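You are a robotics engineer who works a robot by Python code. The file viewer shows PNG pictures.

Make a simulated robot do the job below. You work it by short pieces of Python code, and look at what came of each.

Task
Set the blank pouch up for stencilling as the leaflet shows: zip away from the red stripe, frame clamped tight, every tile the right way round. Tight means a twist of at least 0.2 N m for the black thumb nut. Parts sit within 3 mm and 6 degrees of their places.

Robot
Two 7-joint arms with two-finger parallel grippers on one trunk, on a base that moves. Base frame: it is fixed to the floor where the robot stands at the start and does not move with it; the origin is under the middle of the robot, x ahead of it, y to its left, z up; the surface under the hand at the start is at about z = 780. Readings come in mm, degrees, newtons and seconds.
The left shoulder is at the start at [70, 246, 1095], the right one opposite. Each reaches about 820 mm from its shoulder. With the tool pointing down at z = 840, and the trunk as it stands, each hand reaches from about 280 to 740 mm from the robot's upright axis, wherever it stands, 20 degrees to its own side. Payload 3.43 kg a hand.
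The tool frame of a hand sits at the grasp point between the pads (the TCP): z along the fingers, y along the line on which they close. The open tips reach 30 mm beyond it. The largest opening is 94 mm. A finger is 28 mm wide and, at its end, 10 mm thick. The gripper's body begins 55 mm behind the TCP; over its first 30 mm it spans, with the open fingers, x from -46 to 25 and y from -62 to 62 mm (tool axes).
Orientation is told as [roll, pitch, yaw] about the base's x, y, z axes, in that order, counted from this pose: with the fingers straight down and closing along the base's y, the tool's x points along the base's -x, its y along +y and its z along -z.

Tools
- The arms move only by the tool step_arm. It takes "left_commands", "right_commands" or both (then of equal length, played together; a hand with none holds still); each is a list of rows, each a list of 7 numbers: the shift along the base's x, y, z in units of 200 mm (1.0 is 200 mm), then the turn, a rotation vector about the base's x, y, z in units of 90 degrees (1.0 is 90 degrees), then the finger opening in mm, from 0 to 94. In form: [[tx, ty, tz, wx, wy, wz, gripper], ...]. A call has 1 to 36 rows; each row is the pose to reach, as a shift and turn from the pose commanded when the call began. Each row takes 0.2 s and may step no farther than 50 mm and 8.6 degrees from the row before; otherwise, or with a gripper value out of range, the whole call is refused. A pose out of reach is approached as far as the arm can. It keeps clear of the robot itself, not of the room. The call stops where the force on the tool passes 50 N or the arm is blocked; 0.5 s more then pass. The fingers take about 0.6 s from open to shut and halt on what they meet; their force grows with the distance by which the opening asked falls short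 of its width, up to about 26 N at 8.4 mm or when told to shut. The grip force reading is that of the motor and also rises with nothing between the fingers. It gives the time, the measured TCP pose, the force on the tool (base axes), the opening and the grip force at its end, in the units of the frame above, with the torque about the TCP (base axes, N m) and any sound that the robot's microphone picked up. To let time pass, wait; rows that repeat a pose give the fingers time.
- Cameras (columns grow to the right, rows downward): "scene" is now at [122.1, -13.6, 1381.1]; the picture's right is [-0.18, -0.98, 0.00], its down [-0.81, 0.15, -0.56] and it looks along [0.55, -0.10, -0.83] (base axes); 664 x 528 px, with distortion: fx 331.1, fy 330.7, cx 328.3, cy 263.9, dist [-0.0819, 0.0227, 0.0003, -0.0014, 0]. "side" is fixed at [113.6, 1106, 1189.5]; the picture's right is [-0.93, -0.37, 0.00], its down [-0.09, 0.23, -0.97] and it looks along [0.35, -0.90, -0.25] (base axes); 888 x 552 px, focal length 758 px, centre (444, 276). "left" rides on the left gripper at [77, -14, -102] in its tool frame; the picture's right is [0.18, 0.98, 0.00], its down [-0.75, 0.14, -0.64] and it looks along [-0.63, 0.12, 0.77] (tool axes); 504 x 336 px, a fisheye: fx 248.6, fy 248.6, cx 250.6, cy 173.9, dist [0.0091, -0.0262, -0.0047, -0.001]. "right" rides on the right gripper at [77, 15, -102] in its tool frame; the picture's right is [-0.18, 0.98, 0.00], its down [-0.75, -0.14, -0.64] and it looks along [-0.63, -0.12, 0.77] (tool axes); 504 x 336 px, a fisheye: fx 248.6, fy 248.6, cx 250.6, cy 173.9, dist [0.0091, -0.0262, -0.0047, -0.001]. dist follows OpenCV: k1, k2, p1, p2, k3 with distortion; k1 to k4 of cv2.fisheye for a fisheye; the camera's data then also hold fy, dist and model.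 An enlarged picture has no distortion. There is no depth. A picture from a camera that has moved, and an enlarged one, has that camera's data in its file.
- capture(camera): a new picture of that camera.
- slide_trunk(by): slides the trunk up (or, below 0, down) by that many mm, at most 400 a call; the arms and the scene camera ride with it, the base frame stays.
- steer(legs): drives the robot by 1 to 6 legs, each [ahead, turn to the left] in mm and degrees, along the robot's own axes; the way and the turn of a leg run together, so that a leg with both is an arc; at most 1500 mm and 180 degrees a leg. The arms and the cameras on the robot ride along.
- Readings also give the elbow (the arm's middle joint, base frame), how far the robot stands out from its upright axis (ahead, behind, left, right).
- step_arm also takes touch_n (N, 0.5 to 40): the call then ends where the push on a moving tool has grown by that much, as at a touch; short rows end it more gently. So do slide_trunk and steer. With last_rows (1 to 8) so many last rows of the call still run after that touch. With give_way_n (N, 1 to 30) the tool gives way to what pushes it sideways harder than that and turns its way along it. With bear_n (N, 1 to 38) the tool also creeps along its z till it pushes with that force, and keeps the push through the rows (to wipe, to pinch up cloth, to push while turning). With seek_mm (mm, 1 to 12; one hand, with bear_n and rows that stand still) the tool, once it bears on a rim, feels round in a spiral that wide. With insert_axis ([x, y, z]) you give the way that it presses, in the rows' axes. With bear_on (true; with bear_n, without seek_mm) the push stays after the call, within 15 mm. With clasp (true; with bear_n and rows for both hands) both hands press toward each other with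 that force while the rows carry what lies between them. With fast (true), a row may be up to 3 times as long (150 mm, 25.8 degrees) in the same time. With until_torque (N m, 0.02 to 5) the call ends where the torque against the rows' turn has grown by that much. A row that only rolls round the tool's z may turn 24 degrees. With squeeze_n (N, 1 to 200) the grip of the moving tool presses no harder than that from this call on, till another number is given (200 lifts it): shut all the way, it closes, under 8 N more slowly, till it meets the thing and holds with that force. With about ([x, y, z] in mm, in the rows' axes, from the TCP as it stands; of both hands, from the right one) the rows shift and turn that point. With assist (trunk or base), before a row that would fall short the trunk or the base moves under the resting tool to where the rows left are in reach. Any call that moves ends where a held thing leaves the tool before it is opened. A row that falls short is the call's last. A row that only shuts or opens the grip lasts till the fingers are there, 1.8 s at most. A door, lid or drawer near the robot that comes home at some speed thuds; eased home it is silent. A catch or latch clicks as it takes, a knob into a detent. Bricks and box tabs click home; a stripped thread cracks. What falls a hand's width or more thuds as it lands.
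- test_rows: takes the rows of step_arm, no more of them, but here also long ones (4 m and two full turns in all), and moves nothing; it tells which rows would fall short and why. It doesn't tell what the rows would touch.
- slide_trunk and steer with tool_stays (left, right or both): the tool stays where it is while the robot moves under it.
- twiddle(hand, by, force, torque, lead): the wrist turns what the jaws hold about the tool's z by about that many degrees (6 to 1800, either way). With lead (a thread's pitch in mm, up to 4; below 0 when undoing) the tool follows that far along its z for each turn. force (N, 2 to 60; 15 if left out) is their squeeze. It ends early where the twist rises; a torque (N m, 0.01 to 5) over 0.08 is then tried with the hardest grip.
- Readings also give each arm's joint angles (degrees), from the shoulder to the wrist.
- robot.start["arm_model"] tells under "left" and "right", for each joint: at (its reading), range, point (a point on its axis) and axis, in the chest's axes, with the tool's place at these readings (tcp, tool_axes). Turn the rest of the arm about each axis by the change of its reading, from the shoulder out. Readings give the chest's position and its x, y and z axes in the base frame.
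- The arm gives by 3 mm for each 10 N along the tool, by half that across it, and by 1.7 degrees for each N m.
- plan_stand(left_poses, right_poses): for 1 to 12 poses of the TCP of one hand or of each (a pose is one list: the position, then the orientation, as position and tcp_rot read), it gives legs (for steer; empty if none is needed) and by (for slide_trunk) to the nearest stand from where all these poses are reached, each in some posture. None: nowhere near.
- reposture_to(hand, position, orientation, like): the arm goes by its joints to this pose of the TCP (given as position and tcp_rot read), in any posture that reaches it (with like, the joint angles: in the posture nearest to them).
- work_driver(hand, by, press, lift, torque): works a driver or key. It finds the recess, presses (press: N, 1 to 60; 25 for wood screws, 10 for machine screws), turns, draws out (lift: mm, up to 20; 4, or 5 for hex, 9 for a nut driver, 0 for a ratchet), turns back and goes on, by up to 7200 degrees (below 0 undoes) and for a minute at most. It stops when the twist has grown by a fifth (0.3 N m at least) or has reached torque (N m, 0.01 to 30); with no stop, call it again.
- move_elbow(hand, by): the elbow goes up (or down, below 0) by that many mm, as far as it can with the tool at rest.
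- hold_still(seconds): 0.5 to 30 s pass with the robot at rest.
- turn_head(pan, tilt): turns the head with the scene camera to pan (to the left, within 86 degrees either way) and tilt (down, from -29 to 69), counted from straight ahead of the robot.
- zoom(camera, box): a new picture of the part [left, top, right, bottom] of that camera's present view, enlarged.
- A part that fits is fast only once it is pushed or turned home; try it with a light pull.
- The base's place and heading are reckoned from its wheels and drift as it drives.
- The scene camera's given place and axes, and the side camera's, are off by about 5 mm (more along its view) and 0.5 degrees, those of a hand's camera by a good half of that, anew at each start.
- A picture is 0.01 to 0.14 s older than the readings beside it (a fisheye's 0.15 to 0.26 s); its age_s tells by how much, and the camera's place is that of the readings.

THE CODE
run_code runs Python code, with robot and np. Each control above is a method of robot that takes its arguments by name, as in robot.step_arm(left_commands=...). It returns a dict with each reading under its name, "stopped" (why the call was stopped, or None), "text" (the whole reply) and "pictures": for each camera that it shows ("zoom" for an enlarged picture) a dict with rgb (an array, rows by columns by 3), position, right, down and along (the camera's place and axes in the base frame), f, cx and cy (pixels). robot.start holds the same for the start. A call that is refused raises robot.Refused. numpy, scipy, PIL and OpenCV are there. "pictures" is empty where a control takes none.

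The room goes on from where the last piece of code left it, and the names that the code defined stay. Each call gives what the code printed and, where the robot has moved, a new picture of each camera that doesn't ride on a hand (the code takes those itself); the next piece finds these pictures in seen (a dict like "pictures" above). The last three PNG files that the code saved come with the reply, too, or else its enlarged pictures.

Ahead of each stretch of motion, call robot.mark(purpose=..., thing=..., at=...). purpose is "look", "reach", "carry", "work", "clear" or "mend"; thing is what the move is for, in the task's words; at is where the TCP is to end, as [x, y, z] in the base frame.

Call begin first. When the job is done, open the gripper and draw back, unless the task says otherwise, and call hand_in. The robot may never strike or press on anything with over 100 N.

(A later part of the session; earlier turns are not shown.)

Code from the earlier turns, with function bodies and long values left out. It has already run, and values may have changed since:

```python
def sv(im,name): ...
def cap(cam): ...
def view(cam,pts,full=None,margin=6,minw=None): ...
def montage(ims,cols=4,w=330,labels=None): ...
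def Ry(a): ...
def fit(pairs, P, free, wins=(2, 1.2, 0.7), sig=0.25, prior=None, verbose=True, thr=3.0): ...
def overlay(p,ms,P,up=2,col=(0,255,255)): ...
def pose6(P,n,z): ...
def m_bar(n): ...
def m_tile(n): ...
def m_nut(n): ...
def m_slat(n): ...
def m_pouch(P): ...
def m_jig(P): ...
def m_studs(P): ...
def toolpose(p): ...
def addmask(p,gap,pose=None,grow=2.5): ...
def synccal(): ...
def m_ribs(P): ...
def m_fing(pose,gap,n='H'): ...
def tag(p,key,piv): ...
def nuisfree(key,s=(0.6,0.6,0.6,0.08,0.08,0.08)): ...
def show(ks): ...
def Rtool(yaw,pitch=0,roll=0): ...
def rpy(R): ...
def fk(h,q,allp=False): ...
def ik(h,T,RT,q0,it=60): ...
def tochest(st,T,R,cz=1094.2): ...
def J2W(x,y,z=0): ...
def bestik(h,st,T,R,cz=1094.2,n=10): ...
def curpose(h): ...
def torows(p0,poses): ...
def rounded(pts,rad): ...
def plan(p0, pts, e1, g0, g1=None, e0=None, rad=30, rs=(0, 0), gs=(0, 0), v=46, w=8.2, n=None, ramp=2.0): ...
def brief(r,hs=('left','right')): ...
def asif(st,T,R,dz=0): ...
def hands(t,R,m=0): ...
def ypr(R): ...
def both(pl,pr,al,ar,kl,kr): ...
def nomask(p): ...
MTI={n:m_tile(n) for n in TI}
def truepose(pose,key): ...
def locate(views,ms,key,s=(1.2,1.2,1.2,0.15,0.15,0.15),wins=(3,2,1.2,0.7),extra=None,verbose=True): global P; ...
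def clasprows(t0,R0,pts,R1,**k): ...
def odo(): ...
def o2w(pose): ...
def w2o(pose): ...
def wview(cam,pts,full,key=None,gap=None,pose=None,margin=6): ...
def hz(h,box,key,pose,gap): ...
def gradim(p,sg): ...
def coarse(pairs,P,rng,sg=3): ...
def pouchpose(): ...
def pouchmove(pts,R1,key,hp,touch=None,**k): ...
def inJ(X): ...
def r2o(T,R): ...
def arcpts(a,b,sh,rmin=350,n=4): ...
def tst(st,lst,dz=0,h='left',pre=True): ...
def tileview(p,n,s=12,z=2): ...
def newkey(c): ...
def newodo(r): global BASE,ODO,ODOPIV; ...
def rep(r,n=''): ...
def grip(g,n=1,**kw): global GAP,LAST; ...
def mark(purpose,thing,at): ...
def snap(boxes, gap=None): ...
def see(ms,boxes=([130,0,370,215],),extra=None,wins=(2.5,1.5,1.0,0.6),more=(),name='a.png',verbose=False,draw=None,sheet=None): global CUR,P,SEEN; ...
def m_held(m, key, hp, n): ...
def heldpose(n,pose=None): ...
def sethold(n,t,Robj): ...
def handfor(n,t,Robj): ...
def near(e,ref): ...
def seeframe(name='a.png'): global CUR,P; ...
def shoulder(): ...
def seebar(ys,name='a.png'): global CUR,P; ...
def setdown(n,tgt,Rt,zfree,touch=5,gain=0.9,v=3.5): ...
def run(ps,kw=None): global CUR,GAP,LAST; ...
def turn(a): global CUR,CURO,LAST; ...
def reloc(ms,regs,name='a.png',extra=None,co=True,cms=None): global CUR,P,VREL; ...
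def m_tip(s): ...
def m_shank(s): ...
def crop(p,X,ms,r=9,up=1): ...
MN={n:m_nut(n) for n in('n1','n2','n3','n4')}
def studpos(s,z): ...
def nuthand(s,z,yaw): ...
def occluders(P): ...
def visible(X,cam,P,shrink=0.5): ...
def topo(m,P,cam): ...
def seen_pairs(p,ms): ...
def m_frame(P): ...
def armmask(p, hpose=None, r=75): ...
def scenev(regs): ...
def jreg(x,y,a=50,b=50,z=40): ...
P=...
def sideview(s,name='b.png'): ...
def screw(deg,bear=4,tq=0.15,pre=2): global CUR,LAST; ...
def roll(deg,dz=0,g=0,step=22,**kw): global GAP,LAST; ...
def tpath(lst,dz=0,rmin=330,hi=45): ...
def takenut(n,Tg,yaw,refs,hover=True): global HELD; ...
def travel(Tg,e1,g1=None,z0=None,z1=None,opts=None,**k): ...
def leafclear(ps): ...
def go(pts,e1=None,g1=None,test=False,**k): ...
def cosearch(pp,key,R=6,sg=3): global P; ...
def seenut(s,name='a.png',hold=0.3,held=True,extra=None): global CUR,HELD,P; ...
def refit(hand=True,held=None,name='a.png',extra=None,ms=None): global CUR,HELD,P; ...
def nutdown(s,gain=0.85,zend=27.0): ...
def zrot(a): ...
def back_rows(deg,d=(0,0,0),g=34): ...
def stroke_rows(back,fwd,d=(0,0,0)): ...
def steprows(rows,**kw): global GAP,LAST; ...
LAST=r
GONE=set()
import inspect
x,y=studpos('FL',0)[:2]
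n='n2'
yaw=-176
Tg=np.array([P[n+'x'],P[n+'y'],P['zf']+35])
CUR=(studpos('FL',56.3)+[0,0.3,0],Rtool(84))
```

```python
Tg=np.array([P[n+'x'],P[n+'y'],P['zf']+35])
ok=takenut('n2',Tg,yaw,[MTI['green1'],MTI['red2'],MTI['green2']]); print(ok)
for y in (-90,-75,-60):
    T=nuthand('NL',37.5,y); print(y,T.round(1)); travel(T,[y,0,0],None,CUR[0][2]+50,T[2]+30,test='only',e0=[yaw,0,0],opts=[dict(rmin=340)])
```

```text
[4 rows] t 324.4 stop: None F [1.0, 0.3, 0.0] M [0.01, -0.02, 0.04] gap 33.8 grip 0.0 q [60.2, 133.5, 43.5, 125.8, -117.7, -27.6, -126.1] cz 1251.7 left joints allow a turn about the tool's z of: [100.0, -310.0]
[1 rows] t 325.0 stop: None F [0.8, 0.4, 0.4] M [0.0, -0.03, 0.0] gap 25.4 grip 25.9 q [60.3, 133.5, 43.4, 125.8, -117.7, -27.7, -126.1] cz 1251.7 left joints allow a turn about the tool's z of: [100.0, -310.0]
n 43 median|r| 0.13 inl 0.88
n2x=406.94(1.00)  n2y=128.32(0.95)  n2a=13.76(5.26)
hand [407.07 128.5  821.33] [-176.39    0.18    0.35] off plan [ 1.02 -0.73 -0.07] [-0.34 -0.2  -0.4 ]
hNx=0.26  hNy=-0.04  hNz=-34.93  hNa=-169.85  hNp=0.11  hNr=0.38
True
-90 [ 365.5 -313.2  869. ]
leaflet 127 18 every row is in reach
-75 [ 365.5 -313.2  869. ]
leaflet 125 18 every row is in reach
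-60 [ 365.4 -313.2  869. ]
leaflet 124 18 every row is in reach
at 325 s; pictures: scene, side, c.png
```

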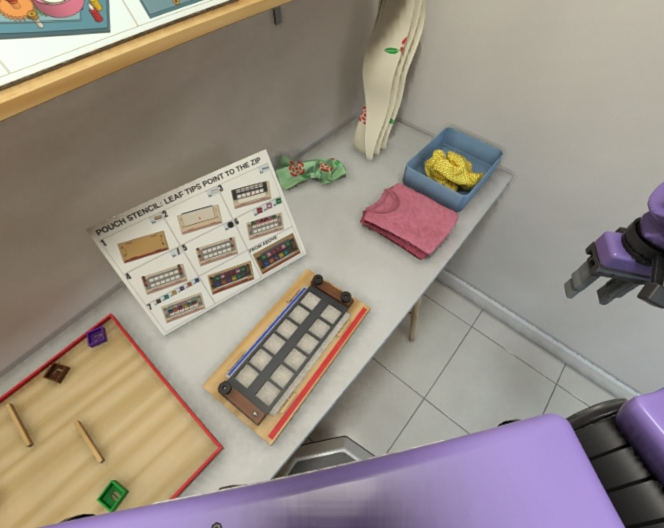

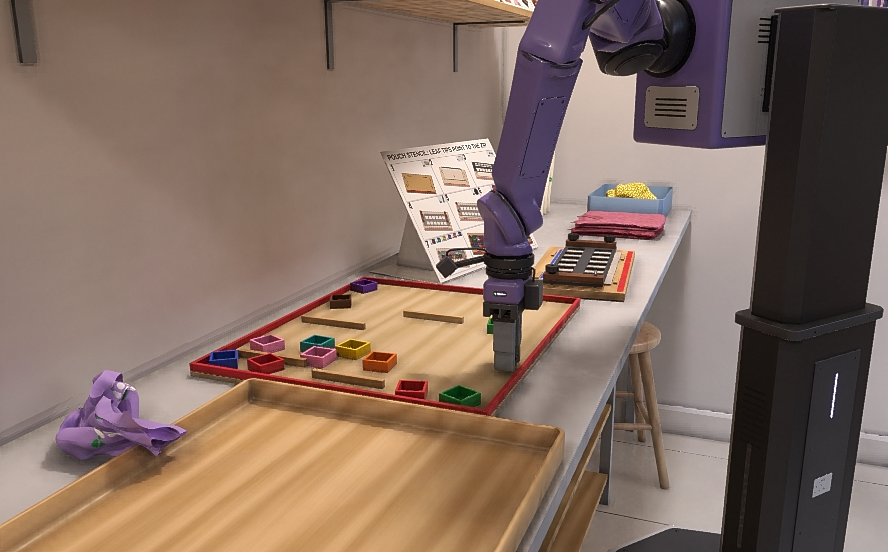

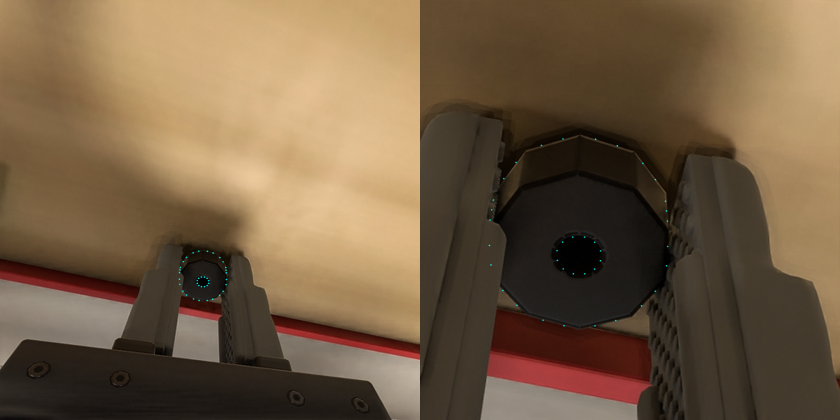

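```python
y=-75; CUR=(CUR[0]+[-0.4,0.4,0],Rtool(-176)); T=nuthand('NL',37.2,y); mark('carry','thumb nut',T-[0,0,10])
r=travel(T,[y,0,0],None,CUR[0][2]+50,T[2]+30,e0=[yaw,0,0],opts=[dict(rmin=340)])
seenut('NL')
```

```text
[18 rows] t 329.0 stop: None F [-0.1, 0.8, -0.5] M [0.0, -0.02, 0.0] gap 25.4 grip 26.1 q [55.3, 46.9, 80.8, 133.3, -100.7, -99.6, 84.3] cz 1251.2 left joints allow a turn about the tool's z of: [260.0, -90.0]
coarse {'L90_0': np.float64(-1.5), 'L90_1': np.float64(0.75), 'L90_2': np.float64(3.0)} peak/median 1.38
n 404 median|r| 0.06 inl 0.88
hNx=0.18(0.19)  hNy=0.01(0.19)  hNz=-34.99(0.26)  hNa=-170.01(5.72)
L90_0=-0.55  L90_1=0.65  L90_2=2.01  S89_0=-0.15  S89_1=-0.12  S89_2=-0.04
nut - stud [ 0.01  0.9  40.26] hand [-75.44   0.08   0.2 ] tcp-stud [-0.15  1.01 75.25]
at 329 s; pictures: scene, side, a.png
```

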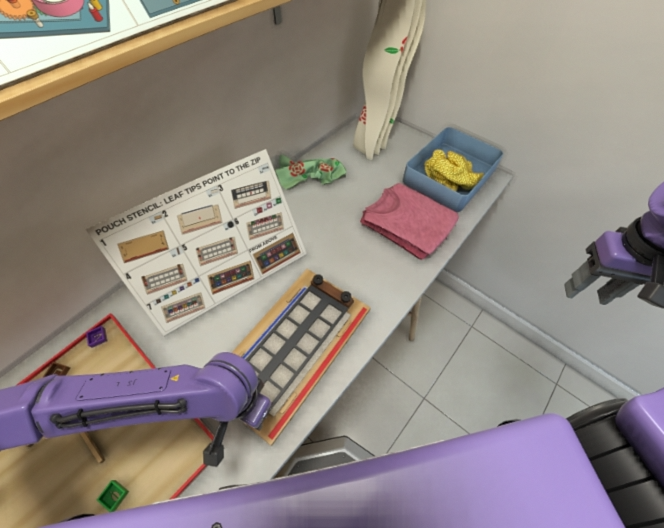

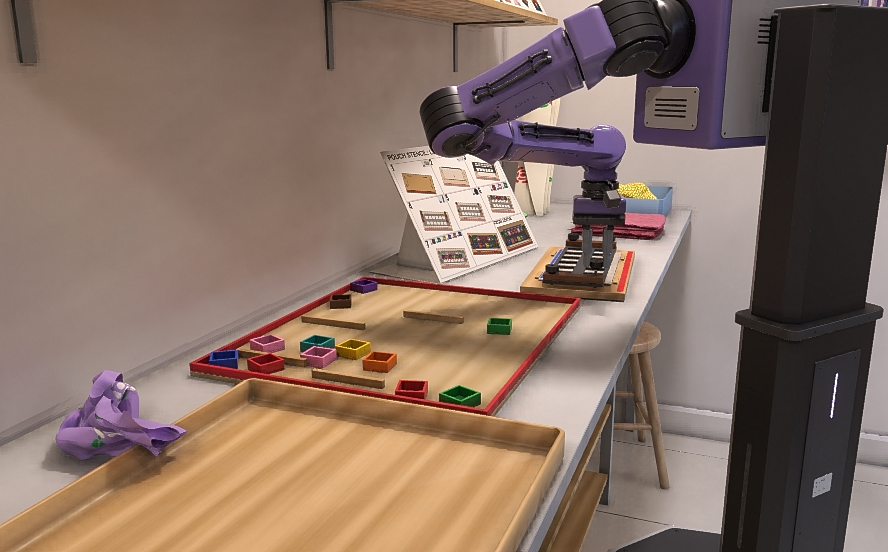

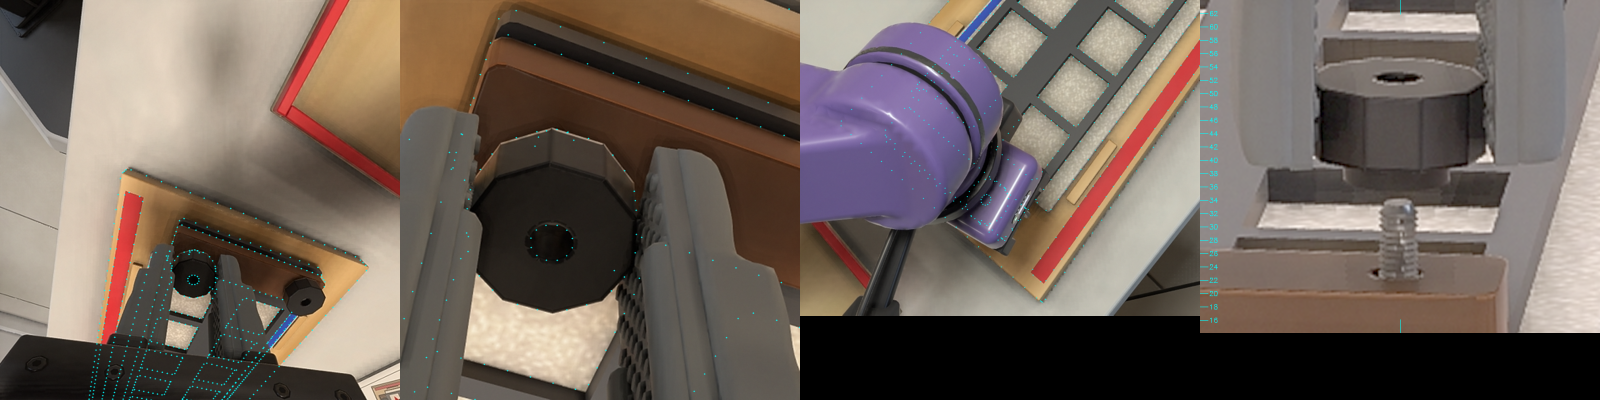

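```python
CUR=(CUR[0]-[0,0,2.9],CUR[1])
t=heldpose('hN')[0]; e=studpos('NL',0)-t; d=np.r_[e[:2]*0.7,0]; T0,R0=CUR; z0=inJ(t)[2]; R1=Rtool(ypr(R0)[0]); print(z0,d)
ps=[(T0+d+[0,0,z-z0],R1,0) for z in (35.6,34.4,33.4,32.4,31.0,29.2,27.4)]
r=run(ps,dict(touch_n=4)); seenut('NL')
```

```text
37.36004407360633 [ 0.05 -0.62  0.  ]
[7 rows] t 331.4 stop: stopped in row 7 (left hand): the force on the tool changed by as much as was asked; the commanded pose now lies on the row's line, as far along as the tool got F [-0.8, 0.7, -2.0] M [-0.03, 0.04, -0.02] gap 25.4 grip 26.1 q [54.6, 46.3, 80.1, 131.6, -102.6, -97.9, 83.2] cz 1251.1 left joints allow a turn about the tool's z of: [260.0, -90.0] | stopped in row 7 (left hand): the force on the tool changed by as much as was asked; the commanded pose now lies on the row's line, as far along as the tool got
coarse {'L92_0': np.float64(-0.75), 'L92_1': np.float64(-2.25), 'L92_2': np.float64(1.5)} peak/median 1.42
n 348 median|r| 0.06 inl 0.91
hNx=0.07(0.19)  hNy=-0.01(0.18)  hNz=-35.08(0.26)  hNa=-169.25(5.82)
L92_0=-0.50  L92_1=-2.47  L92_2=-0.03  S91_0=-0.17  S91_1=-0.09  S91_2=-0.01
nut - stud [ 0.13 -2.75 27.01] hand [-75.58   0.06   0.05] tcp-stud [ 0.11 -2.72 62.09]
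at 331 s; pictures: scene, side, a.png
```

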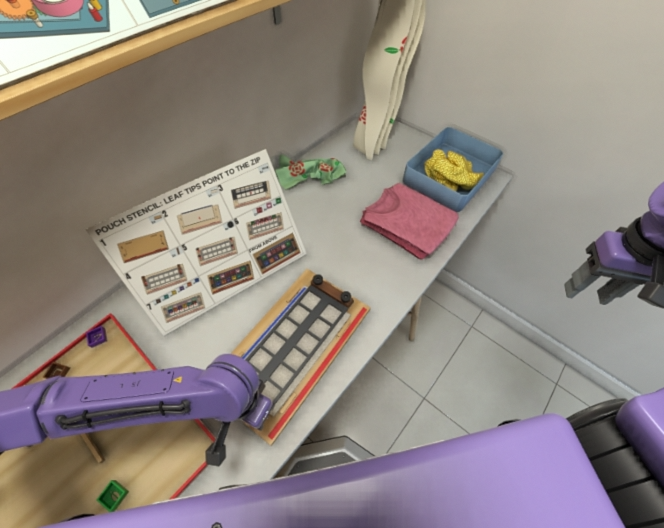

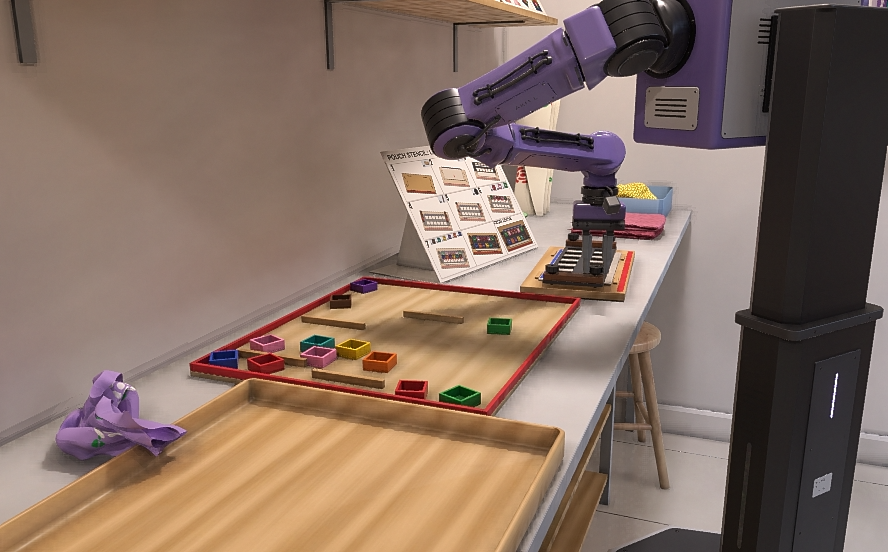

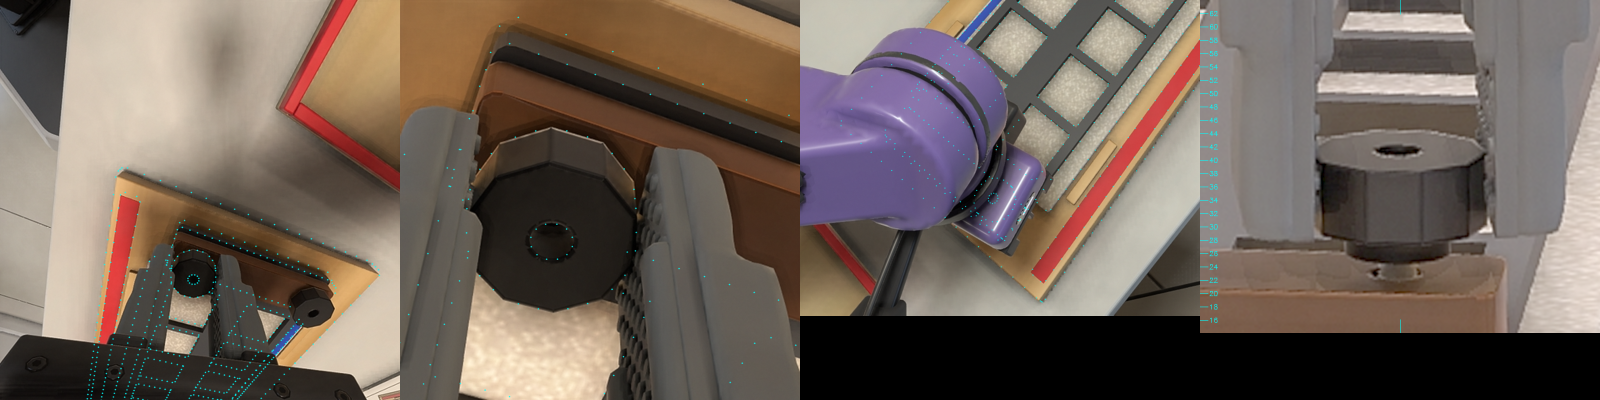

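```python
mark('work','thumb nut',studpos('NL',58))
r=screw(216,bear=4,tq=0.15,pre=1)
print(robot.test_rows(left_commands=stroke_rows(216,216,(0,0,-4)))['text'])
sideview('NL')
```

```text
[11 rows] t 334.1 stop: None F [0.4, -0.6, 3.2] M [-0.02, -0.01, 0.06] gap 25.6 grip 26.5 q [84.5, 36.2, 52.4, 131.5, -101.6, -75.6, -127.7] cz 1251.1 left joints allow a turn about the tool's z of: [50.0, -300.0]
left hand would fall short: row 10, 11, 12, 13, 14 (row 10: the arm would meet the robot's body; short by 0.0 mm and 75.0 degrees; another posture of the arm reaches the last pose; with assist the robot looks for a place from which the rows are in reach)
at 334 s; pictures: scene, side, b.png
```

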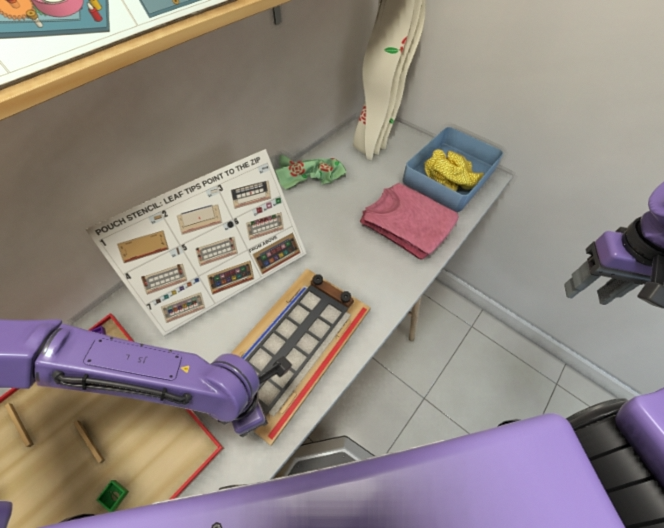

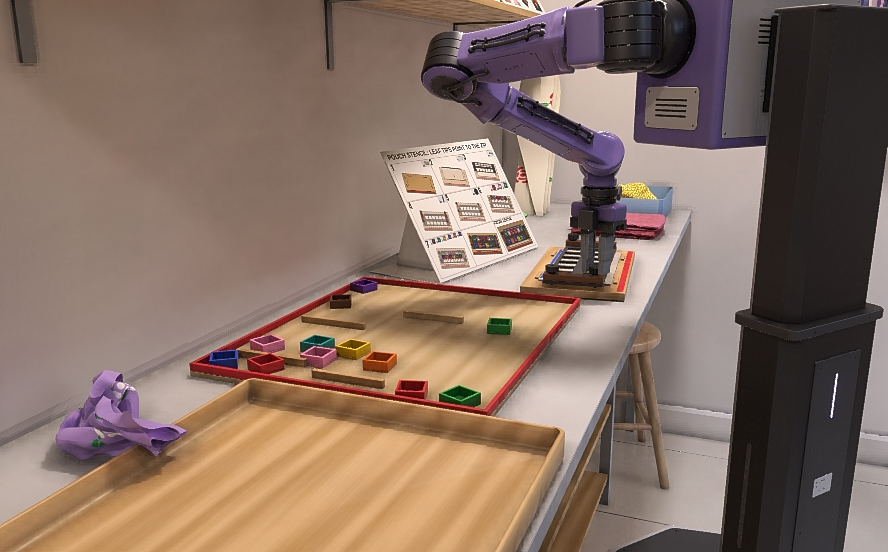

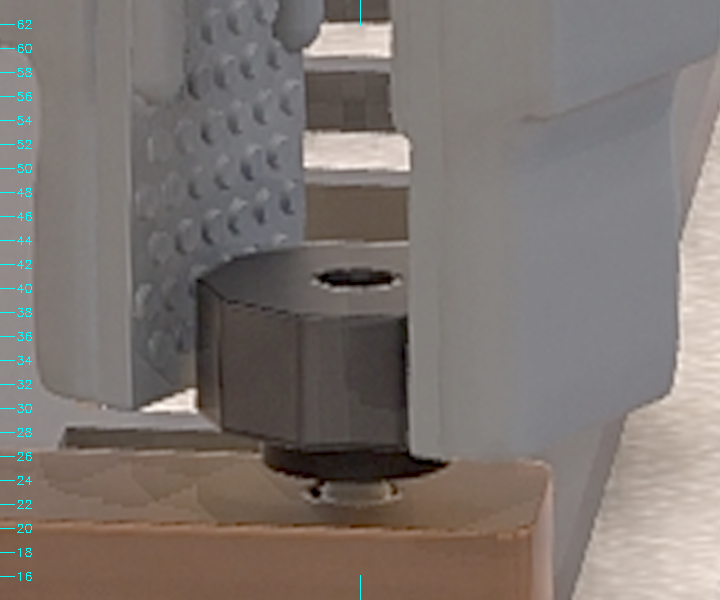

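```python
print(robot.test_rows(left_commands=stroke_rows(178,178,(0,0,-4)))['text'])
for i in range(4):
    r=steprows(stroke_rows(216,216,(0,0,-4) if i==0 else (0,0,0)))
    if r['stopped'] or 'short' in r['text'] or np.linalg.norm(r['left_force'][:2])>7 or abs(r['left_torque'][2])>0.12: print(r['text']); break
sideview('NL')
```

```text
every row is in reach
[22 rows] t 340.4 stop: None F [-1.2, -0.7, -3.5] M [-0.02, 0.07, -0.05] gap 24.2 grip 25.6 q [81.5, 37.2, 54.0, 130.6, -102.9, -76.7, -128.4] cz 1251.5 left joints allow a turn about the tool's z of: [50.0, -300.0]
[22 rows] t 346.2 stop: None F [-0.5, 1.2, 0.1] M [0.02, -0.01, 0.06] gap 25.0 grip 26.2 q [81.6, 37.2, 54.1, 130.7, -102.7, -77.1, -128.0] cz 1251.4 left joints allow a turn about the tool's z of: [50.0, -300.0]
[22 rows] t 351.9 stop: None F [0.0, 0.7, -0.4] M [0.0, 0.01, 0.01] gap 25.7 grip 25.9 q [81.8, 37.1, 54.0, 130.7, -102.3, -76.9, -128.0] cz 1251.6 left joints allow a turn about the tool's z of: [50.0, -300.0]
[22 rows] t 357.7 stop: None F [0.9, 1.1, 1.3] M [0.0, -0.01, 0.05] gap 26.1 grip 26.2 q [82.1, 37.2, 54.1, 131.0, -102.0, -77.1, -128.2] cz 1249.0 left joints allow a turn about the tool's z of: [50.0, -300.0]
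at 358 s; pictures: scene, side, b.png
```

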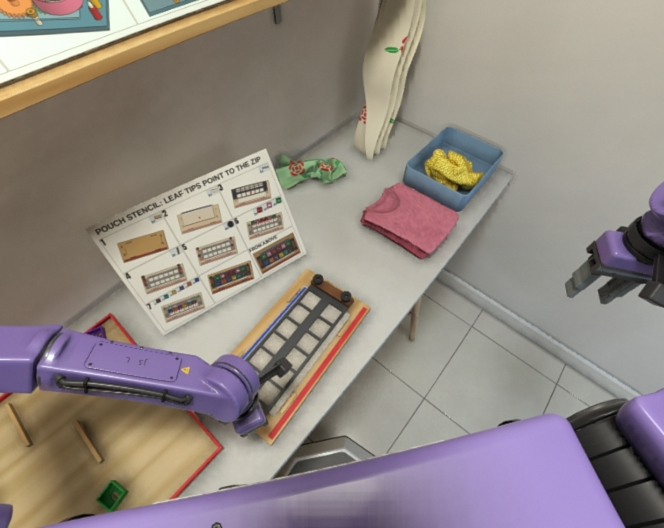

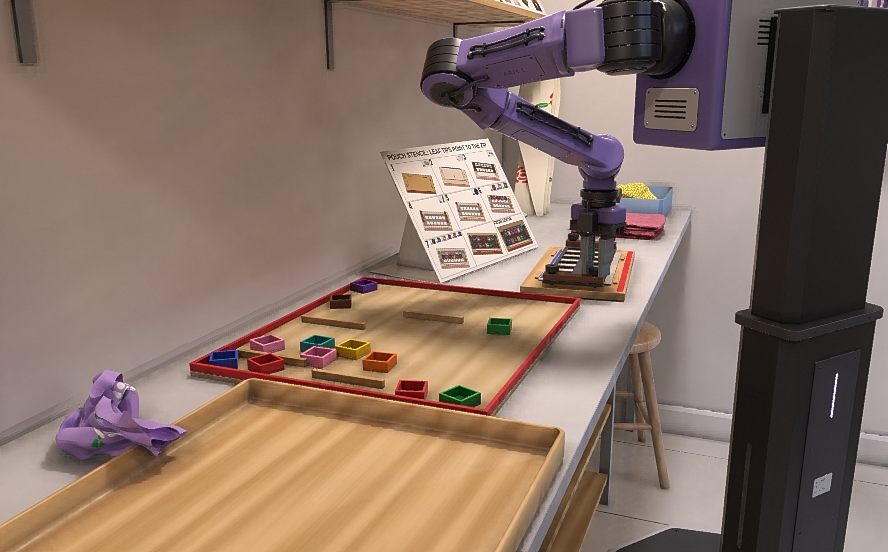

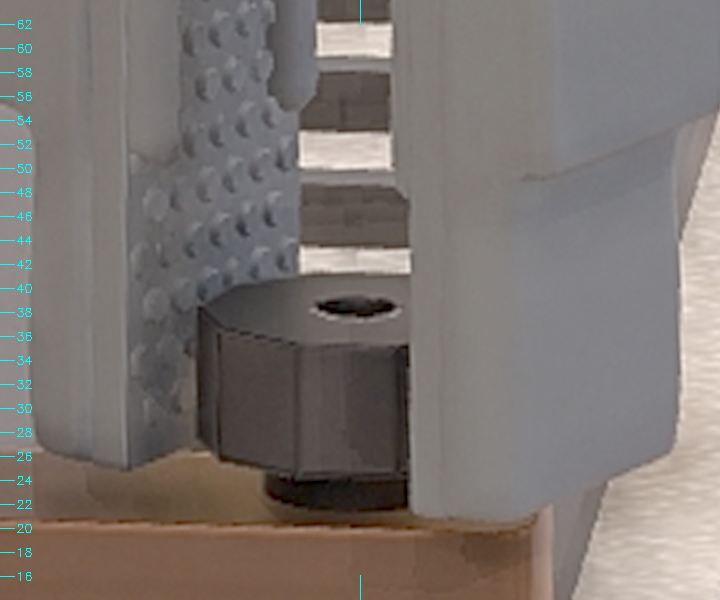

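```python
r=steprows(back_rows(216)[0])
r=roll(216,step=15,until_torque=0.2); print(r['text'][:900]); sideview('NL')
```

```text
[12 rows] t 361.5 stop: None F [-0.1, 0.5, 3.9] M [0.03, -0.02, 0.05] gap 25.7 grip 26.1 q [66.0, 43.7, 68.6, 130.9, -102.9, -89.6, 85.1] cz 1252.7 left joints allow a turn about the tool's z of: [260.0, -90.0]
[15 rows] t 365.1 stop: None F [-0.3, 1.1, 0.9] M [-0.02, 0.07, 0.01] gap 25.7 grip 26.1 q [81.7, 37.3, 53.9, 130.7, -102.8, -76.7, -128.2] cz 1252.0 left joints allow a turn about the tool's z of: [50.0, -300.0]
time_s: 365.1
left_position: [373.6, -308.0, 854.6]
left_tcp_rot: [0.1, 0.2, 70.0]
left_force: [-0.3, 1.1, 0.9]
left_torque: [-0.02, 0.07, 0.01]
left_finger_gap: 25.7
left_grip_force: 26.1
left_joint angles: [81.7, 37.3, 53.9, 130.7, -102.8, -76.7, -128.2]
left_elbow: [585.5, -100.4, 1201.2]
right_position: [32.5, -811.2, 1086.3]
right_tcp_rot: [-0.2, 0.1, -61.9]
right_force: [-0.3, -0.2, -0.6]
right_torque: [0.0, -0.02, 0.01]
right_finger_gap: 46.1
right_grip_force: 0.0
right_joint angles: [169.1, 11.8, -47.4, 126.2, 11.5, -43.9, -12.3]
right_elbow: [15.0, -582.9, 1522.2]
left joints allow a turn about the tool's z of: [50.0, -300.0]
trunk travel left (down, up): [-831.0, 9.0]
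robot x, y, heading: [94.7, -236.4, -36.8]
stands out: [381.0, 272.0, 478.0, 559.0]
chest position: [96.6, -236.2, 1252.0]
chest axes: [[0.8008, -0.599, -0.0001], [0.599, 0.8008, 0.0], [0.0001, 0.0, 1.0]]
head pan
at 365 s; pictures: scene, side, b.png
```

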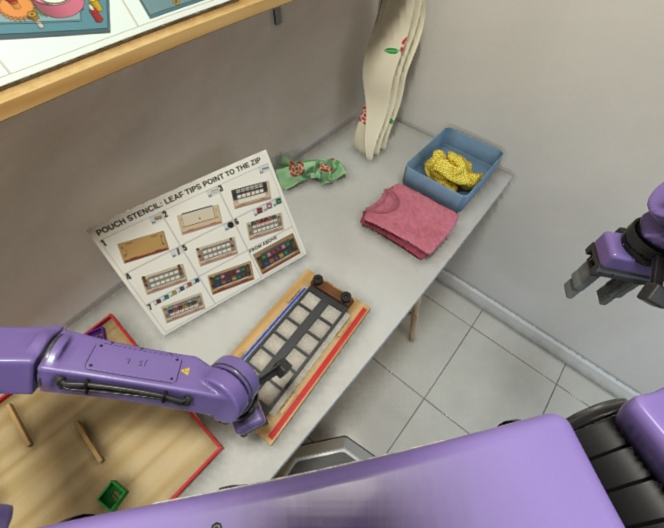

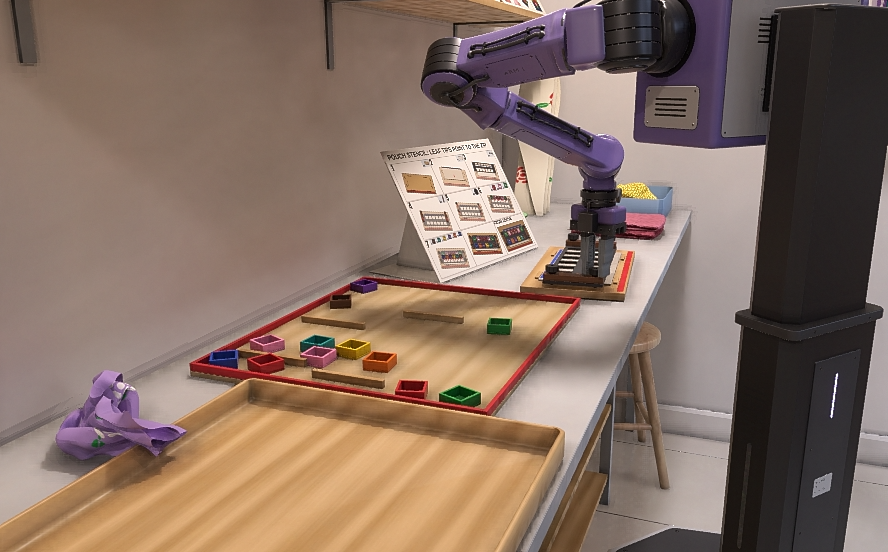

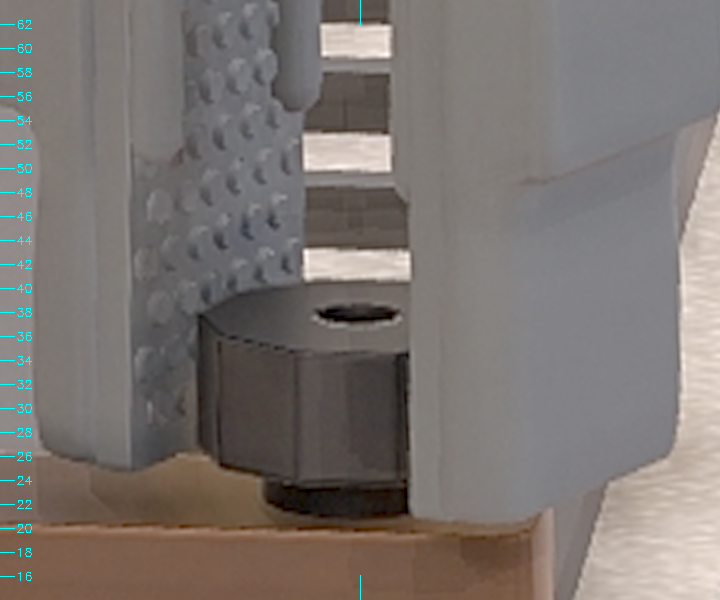

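```python
r=steprows(back_rows(216)[0]); q0=r['left_tcp_rot'][2]
r=roll(216,step=12,until_torque=0.22); print((q0-r['left_tcp_rot'][2])%360, r.get('sound')); sideview('NL')
```

```text
[12 rows] t 368.4 stop: None F [0.5, 1.5, 0.8] M [-0.01, 0.0, -0.02] gap 24.5 grip 26.6 q [65.7, 43.8, 68.7, 130.8, -103.2, -89.6, 85.0] cz 1252.2 left joints allow a turn about the tool's z of: [260.0, -90.0]
[18 rows] t 372.6 stop: stopped in row 14 (left hand): the torque grew by the amount asked; the commanded pose is now the measured one F [1.5, 2.2, 0.6] M [-0.02, 0.03, -0.11] gap 24.2 grip 26.2 q [78.2, 39.0, 57.2, 130.8, -102.7, -80.2, -69.1] cz 1250.2 left joints allow a turn about the tool's z of: [110.0, -240.0] | stopped in row 14 (left hand): the torque grew by the amount asked; the commanded pose is now the measured one
156.6 None
at 373 s; pictures: scene, side, b.png
```

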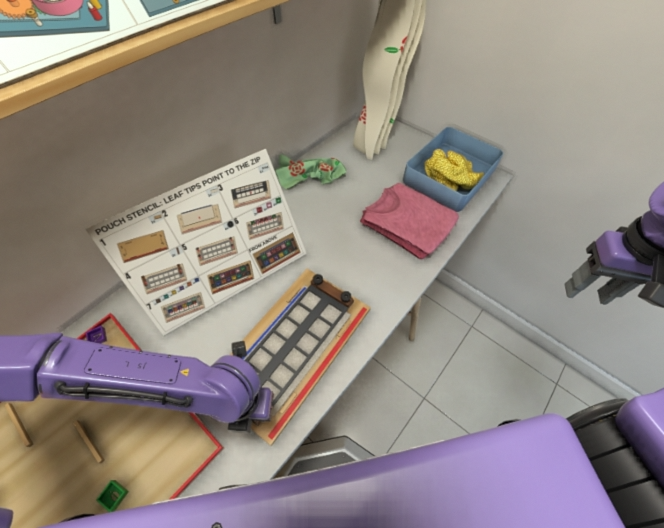

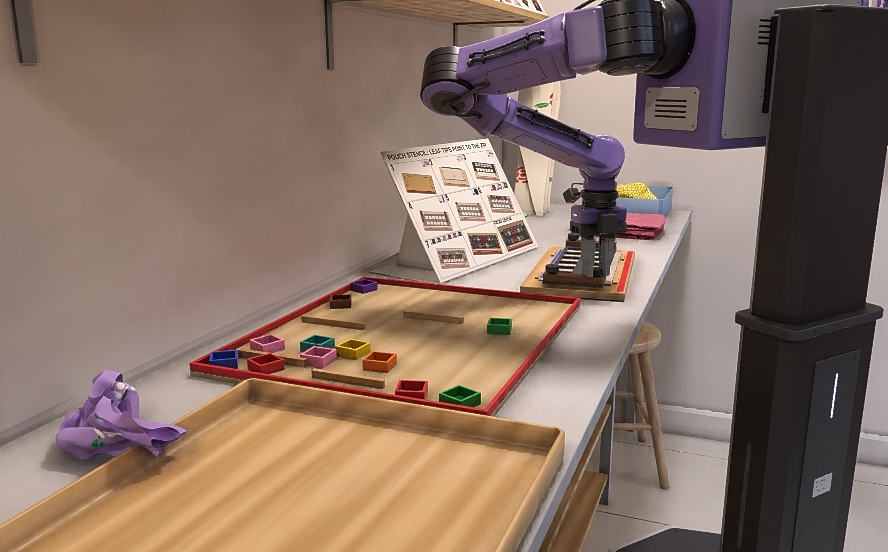

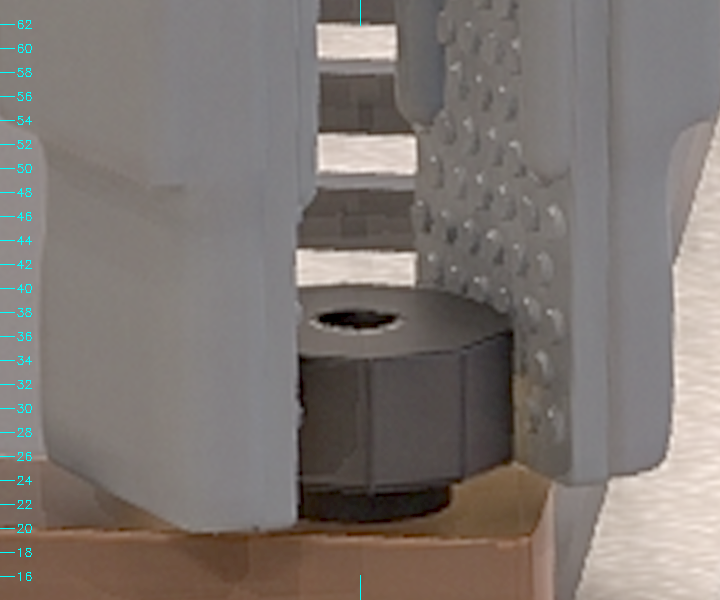

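```python
for i in range(4):
    r=roll(7,step=3.5); print(r['left_tcp_rot'])
    if r['left_torque'][2]>0.3 or np.linalg.norm(r['left_force'][:2])>7: break
sideview('NL')
```

```text
[2 rows] t 373.4 stop: None F [-0.1, -0.2, 1.5] M [-0.08, 0.06, 0.23] gap 24.2 grip 25.0 q [79.1, 38.6, 56.4, 130.9, -102.7, -79.4, -75.3] cz 1250.1 left joints allow a turn about the tool's z of: [100.0, -250.0]
[-0.1, 0.1, 123.2]
[2 rows] t 374.2 stop: None F [0.9, 0.8, 0.6] M [-0.05, 0.06, 0.23] gap 24.2 grip 25.5 q [78.6, 38.7, 56.7, 130.6, -102.9, -79.5, -82.1] cz 1251.5 left joints allow a turn about the tool's z of: [90.0, -260.0]
[0.0, 0.0, 116.6]
[2 rows] t 374.9 stop: None F [-0.8, 0.3, -0.2] M [-0.07, 0.05, 0.25] gap 24.2 grip 26.2 q [79.6, 38.2, 55.7, 130.6, -102.8, -78.6, -89.1] cz 1251.5 left joints allow a turn about the tool's z of: [90.0, -260.0]
[0.0, 0.0, 109.3]
[2 rows] t 375.7 stop: None F [0.5, -1.1, 0.4] M [0.09, 0.03, 0.36] gap 24.2 grip 26.1 q [80.0, 38.2, 55.7, 130.8, -102.5, -78.7, -95.9] cz 1250.6 left joints allow a turn about the tool's z of: [80.0, -270.0]
[0.0, -0.1, 102.6]
at 376 s; pictures: scene, side, b.png
```

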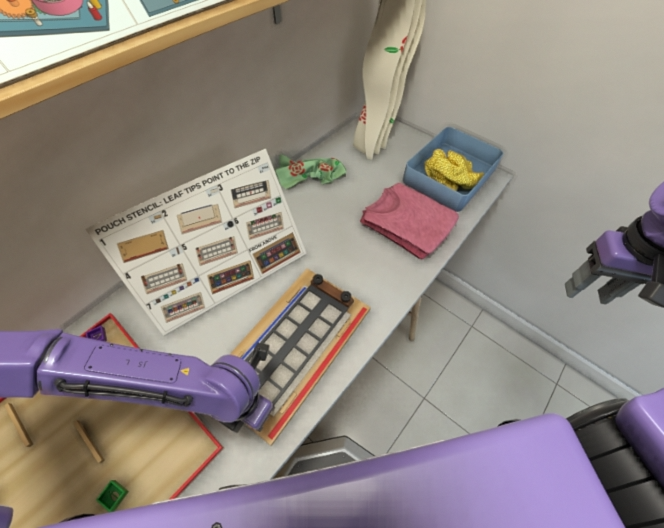

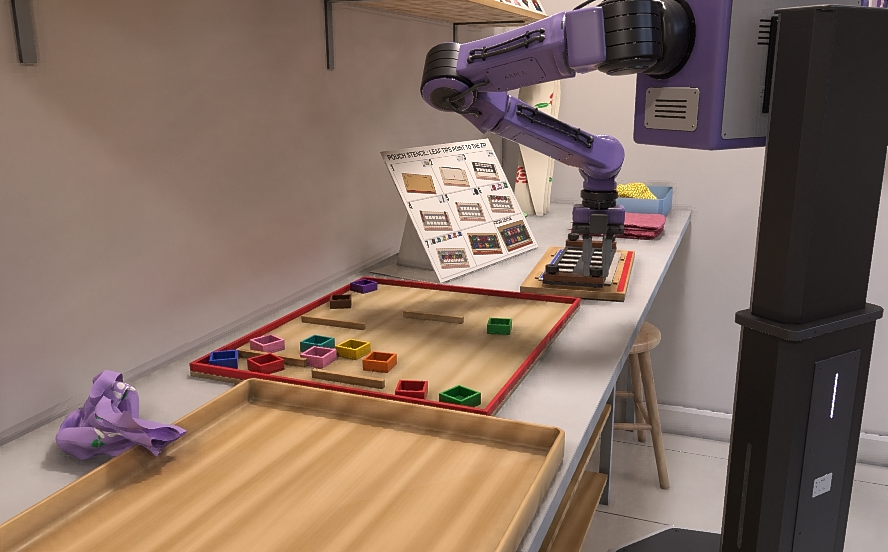

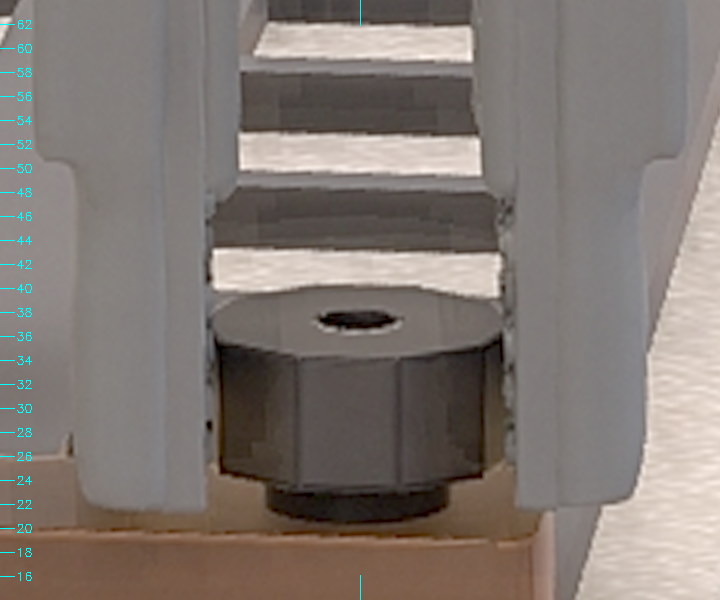

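```python
ims=[sideview(s,None) for s in ('FL','NL','FR','NR')]
zs=view('side',jreg(0,0,80,180,45)); sv(montage(ims+[zs['rgb']],3,520),'b.png')
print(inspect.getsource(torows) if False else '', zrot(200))
```

```text
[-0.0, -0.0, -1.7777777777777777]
at 376 s; pictures: b.png
```

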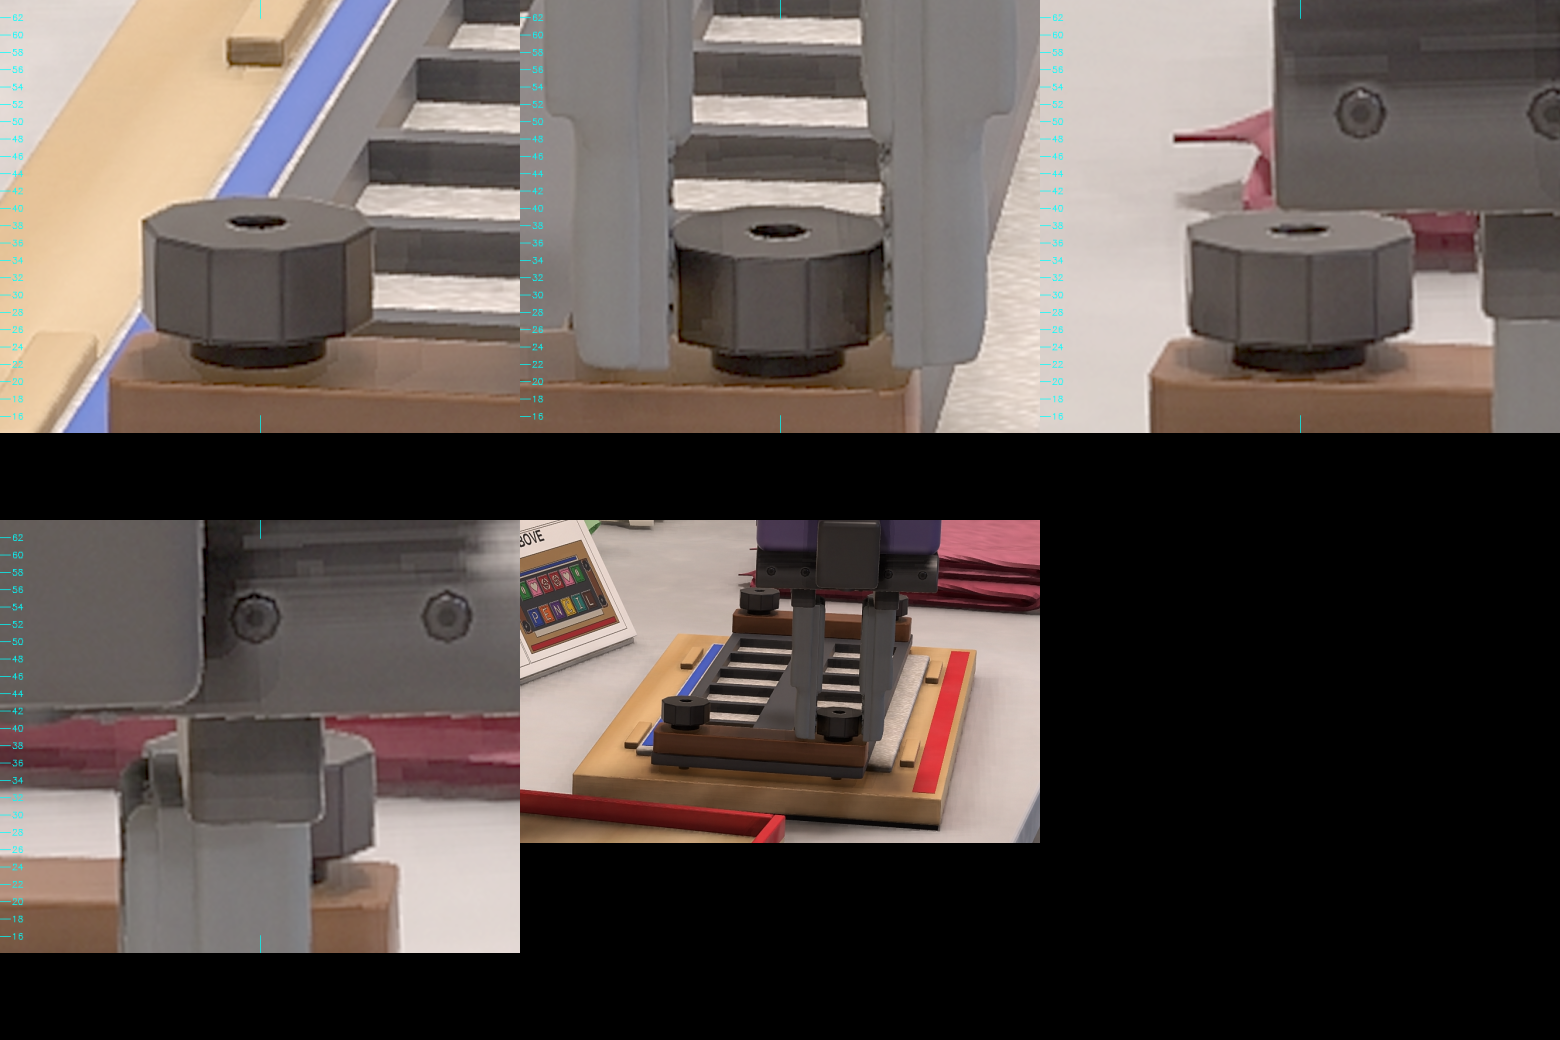

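```python
def zr(a): return [0.,0.,float(a/90)]
def hoprows(D,dyaw,up=22,g=37,v=30,close=True):
    D=np.asarray(D,float); L=np.linalg.norm(D[:2]); m=max(3,int(np.ceil(L/v)))+1; top=max(0,D[2])+up
    pts=[np.r_[0,0,top*0.35],np.r_[0,0,top*0.78]]
    for i in range(m):
        f=(i+1)/m; f=0.5*f+0.5*(0.5-0.5*np.cos(np.pi*f)); pts.append(np.r_[D[:2]*f,top if i<m-1 else top-1.5])
    pts+=[np.r_[D[:2],D[2]+(top-D[2])*k] for k in (0.62,0.25,0)]
    rows=[[0,0,0,0,0,0,g]]; Ro=odo()[0]; a=0; st=np.sign(dyaw)*min(8.4,abs(dyaw)/len(pts))
    for p in pts: a+=st; rows.append(list(map(float,Ro.T@p/200))+zr(a)+[g])
    rest=dyaw-a; n=int(np.ceil(abs(rest)/23.5-1e-6)); d=rows[-1][:3]
    rows+=[d+zr(a+rest*(i+1)/n)+[g] for i in range(n)]
    if close: rows.append(d+zr(dyaw)+[0])
    return rows
def wyaw(r=None): return ypr(o2w((np.zeros(3),Rtool(*(r or LAST)['left_tcp_rot'][::-1])))[1])[0]
P['n2x'],P['n2y']=studpos('NL',0)[:2]; P['n2z']=P['Jz']+22.35; GONE.discard('n2'); HELD=[]
print(wyaw()); dy=-60-(wyaw()-360)
rows=hoprows(studpos('FL',0.5)-studpos('NL',0),dy); print(len(rows),dy,robot.test_rows(left_commands=rows)['text'])
```

```text
101.33456158725352
17 198.66543841274648 every row is in reach
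at 376 s; pictures: scene, side
```

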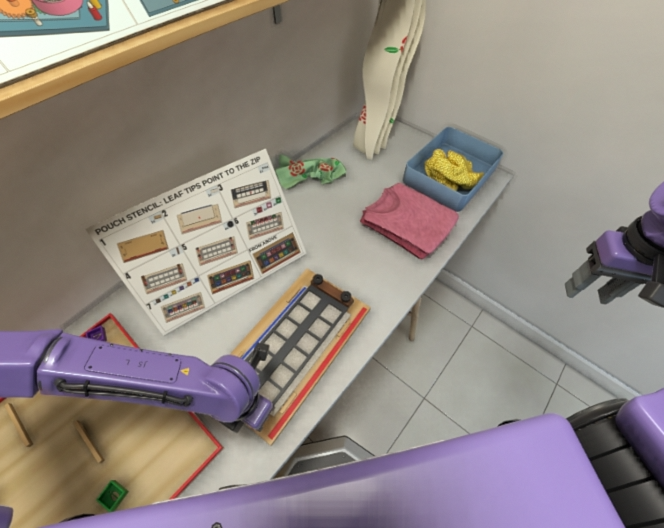

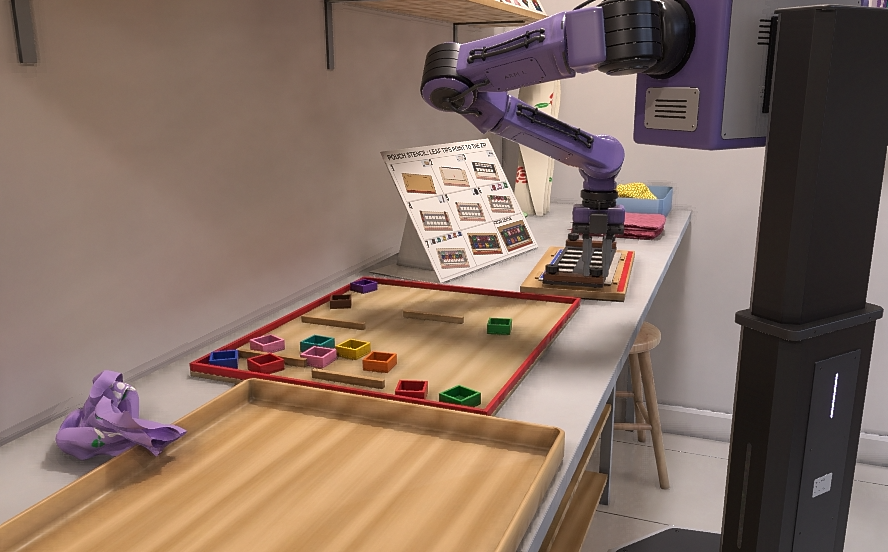

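```python
mark('reach','thumb nut',studpos('FL',56.5))
rows=hoprows(studpos('FL',1.0)-studpos('NL',0),dy); r=steprows(rows)
if not r['stopped'] and np.linalg.norm(r['left_force'])<7:
    mark('work','thumb nut',studpos('FL',56.5)); r=roll(216,step=22,until_torque=0.2)
sideview('FL')
```

```text
[17 rows] t 380.0 stop: None F [-1.0, 0.1, -0.5] M [0.0, 0.01, 0.04] gap 25.3 grip 26.1 q [75.3, 52.6, 64.8, 125.7, -98.3, -79.2, 81.3] cz 1251.5 left joints allow a turn about the tool's z of: [250.0, -90.0]
[10 rows] t 383.0 stop: None F [-0.4, -1.1, 0.4] M [0.0, 0.03, -0.02] gap 25.3 grip 25.8 q [84.8, 49.7, 55.3, 126.3, -97.6, -72.9, -133.7] cz 1247.5 left joints allow a turn about the tool's z of: [40.0, -300.0]
at 383 s; pictures: scene, side, b.png
```

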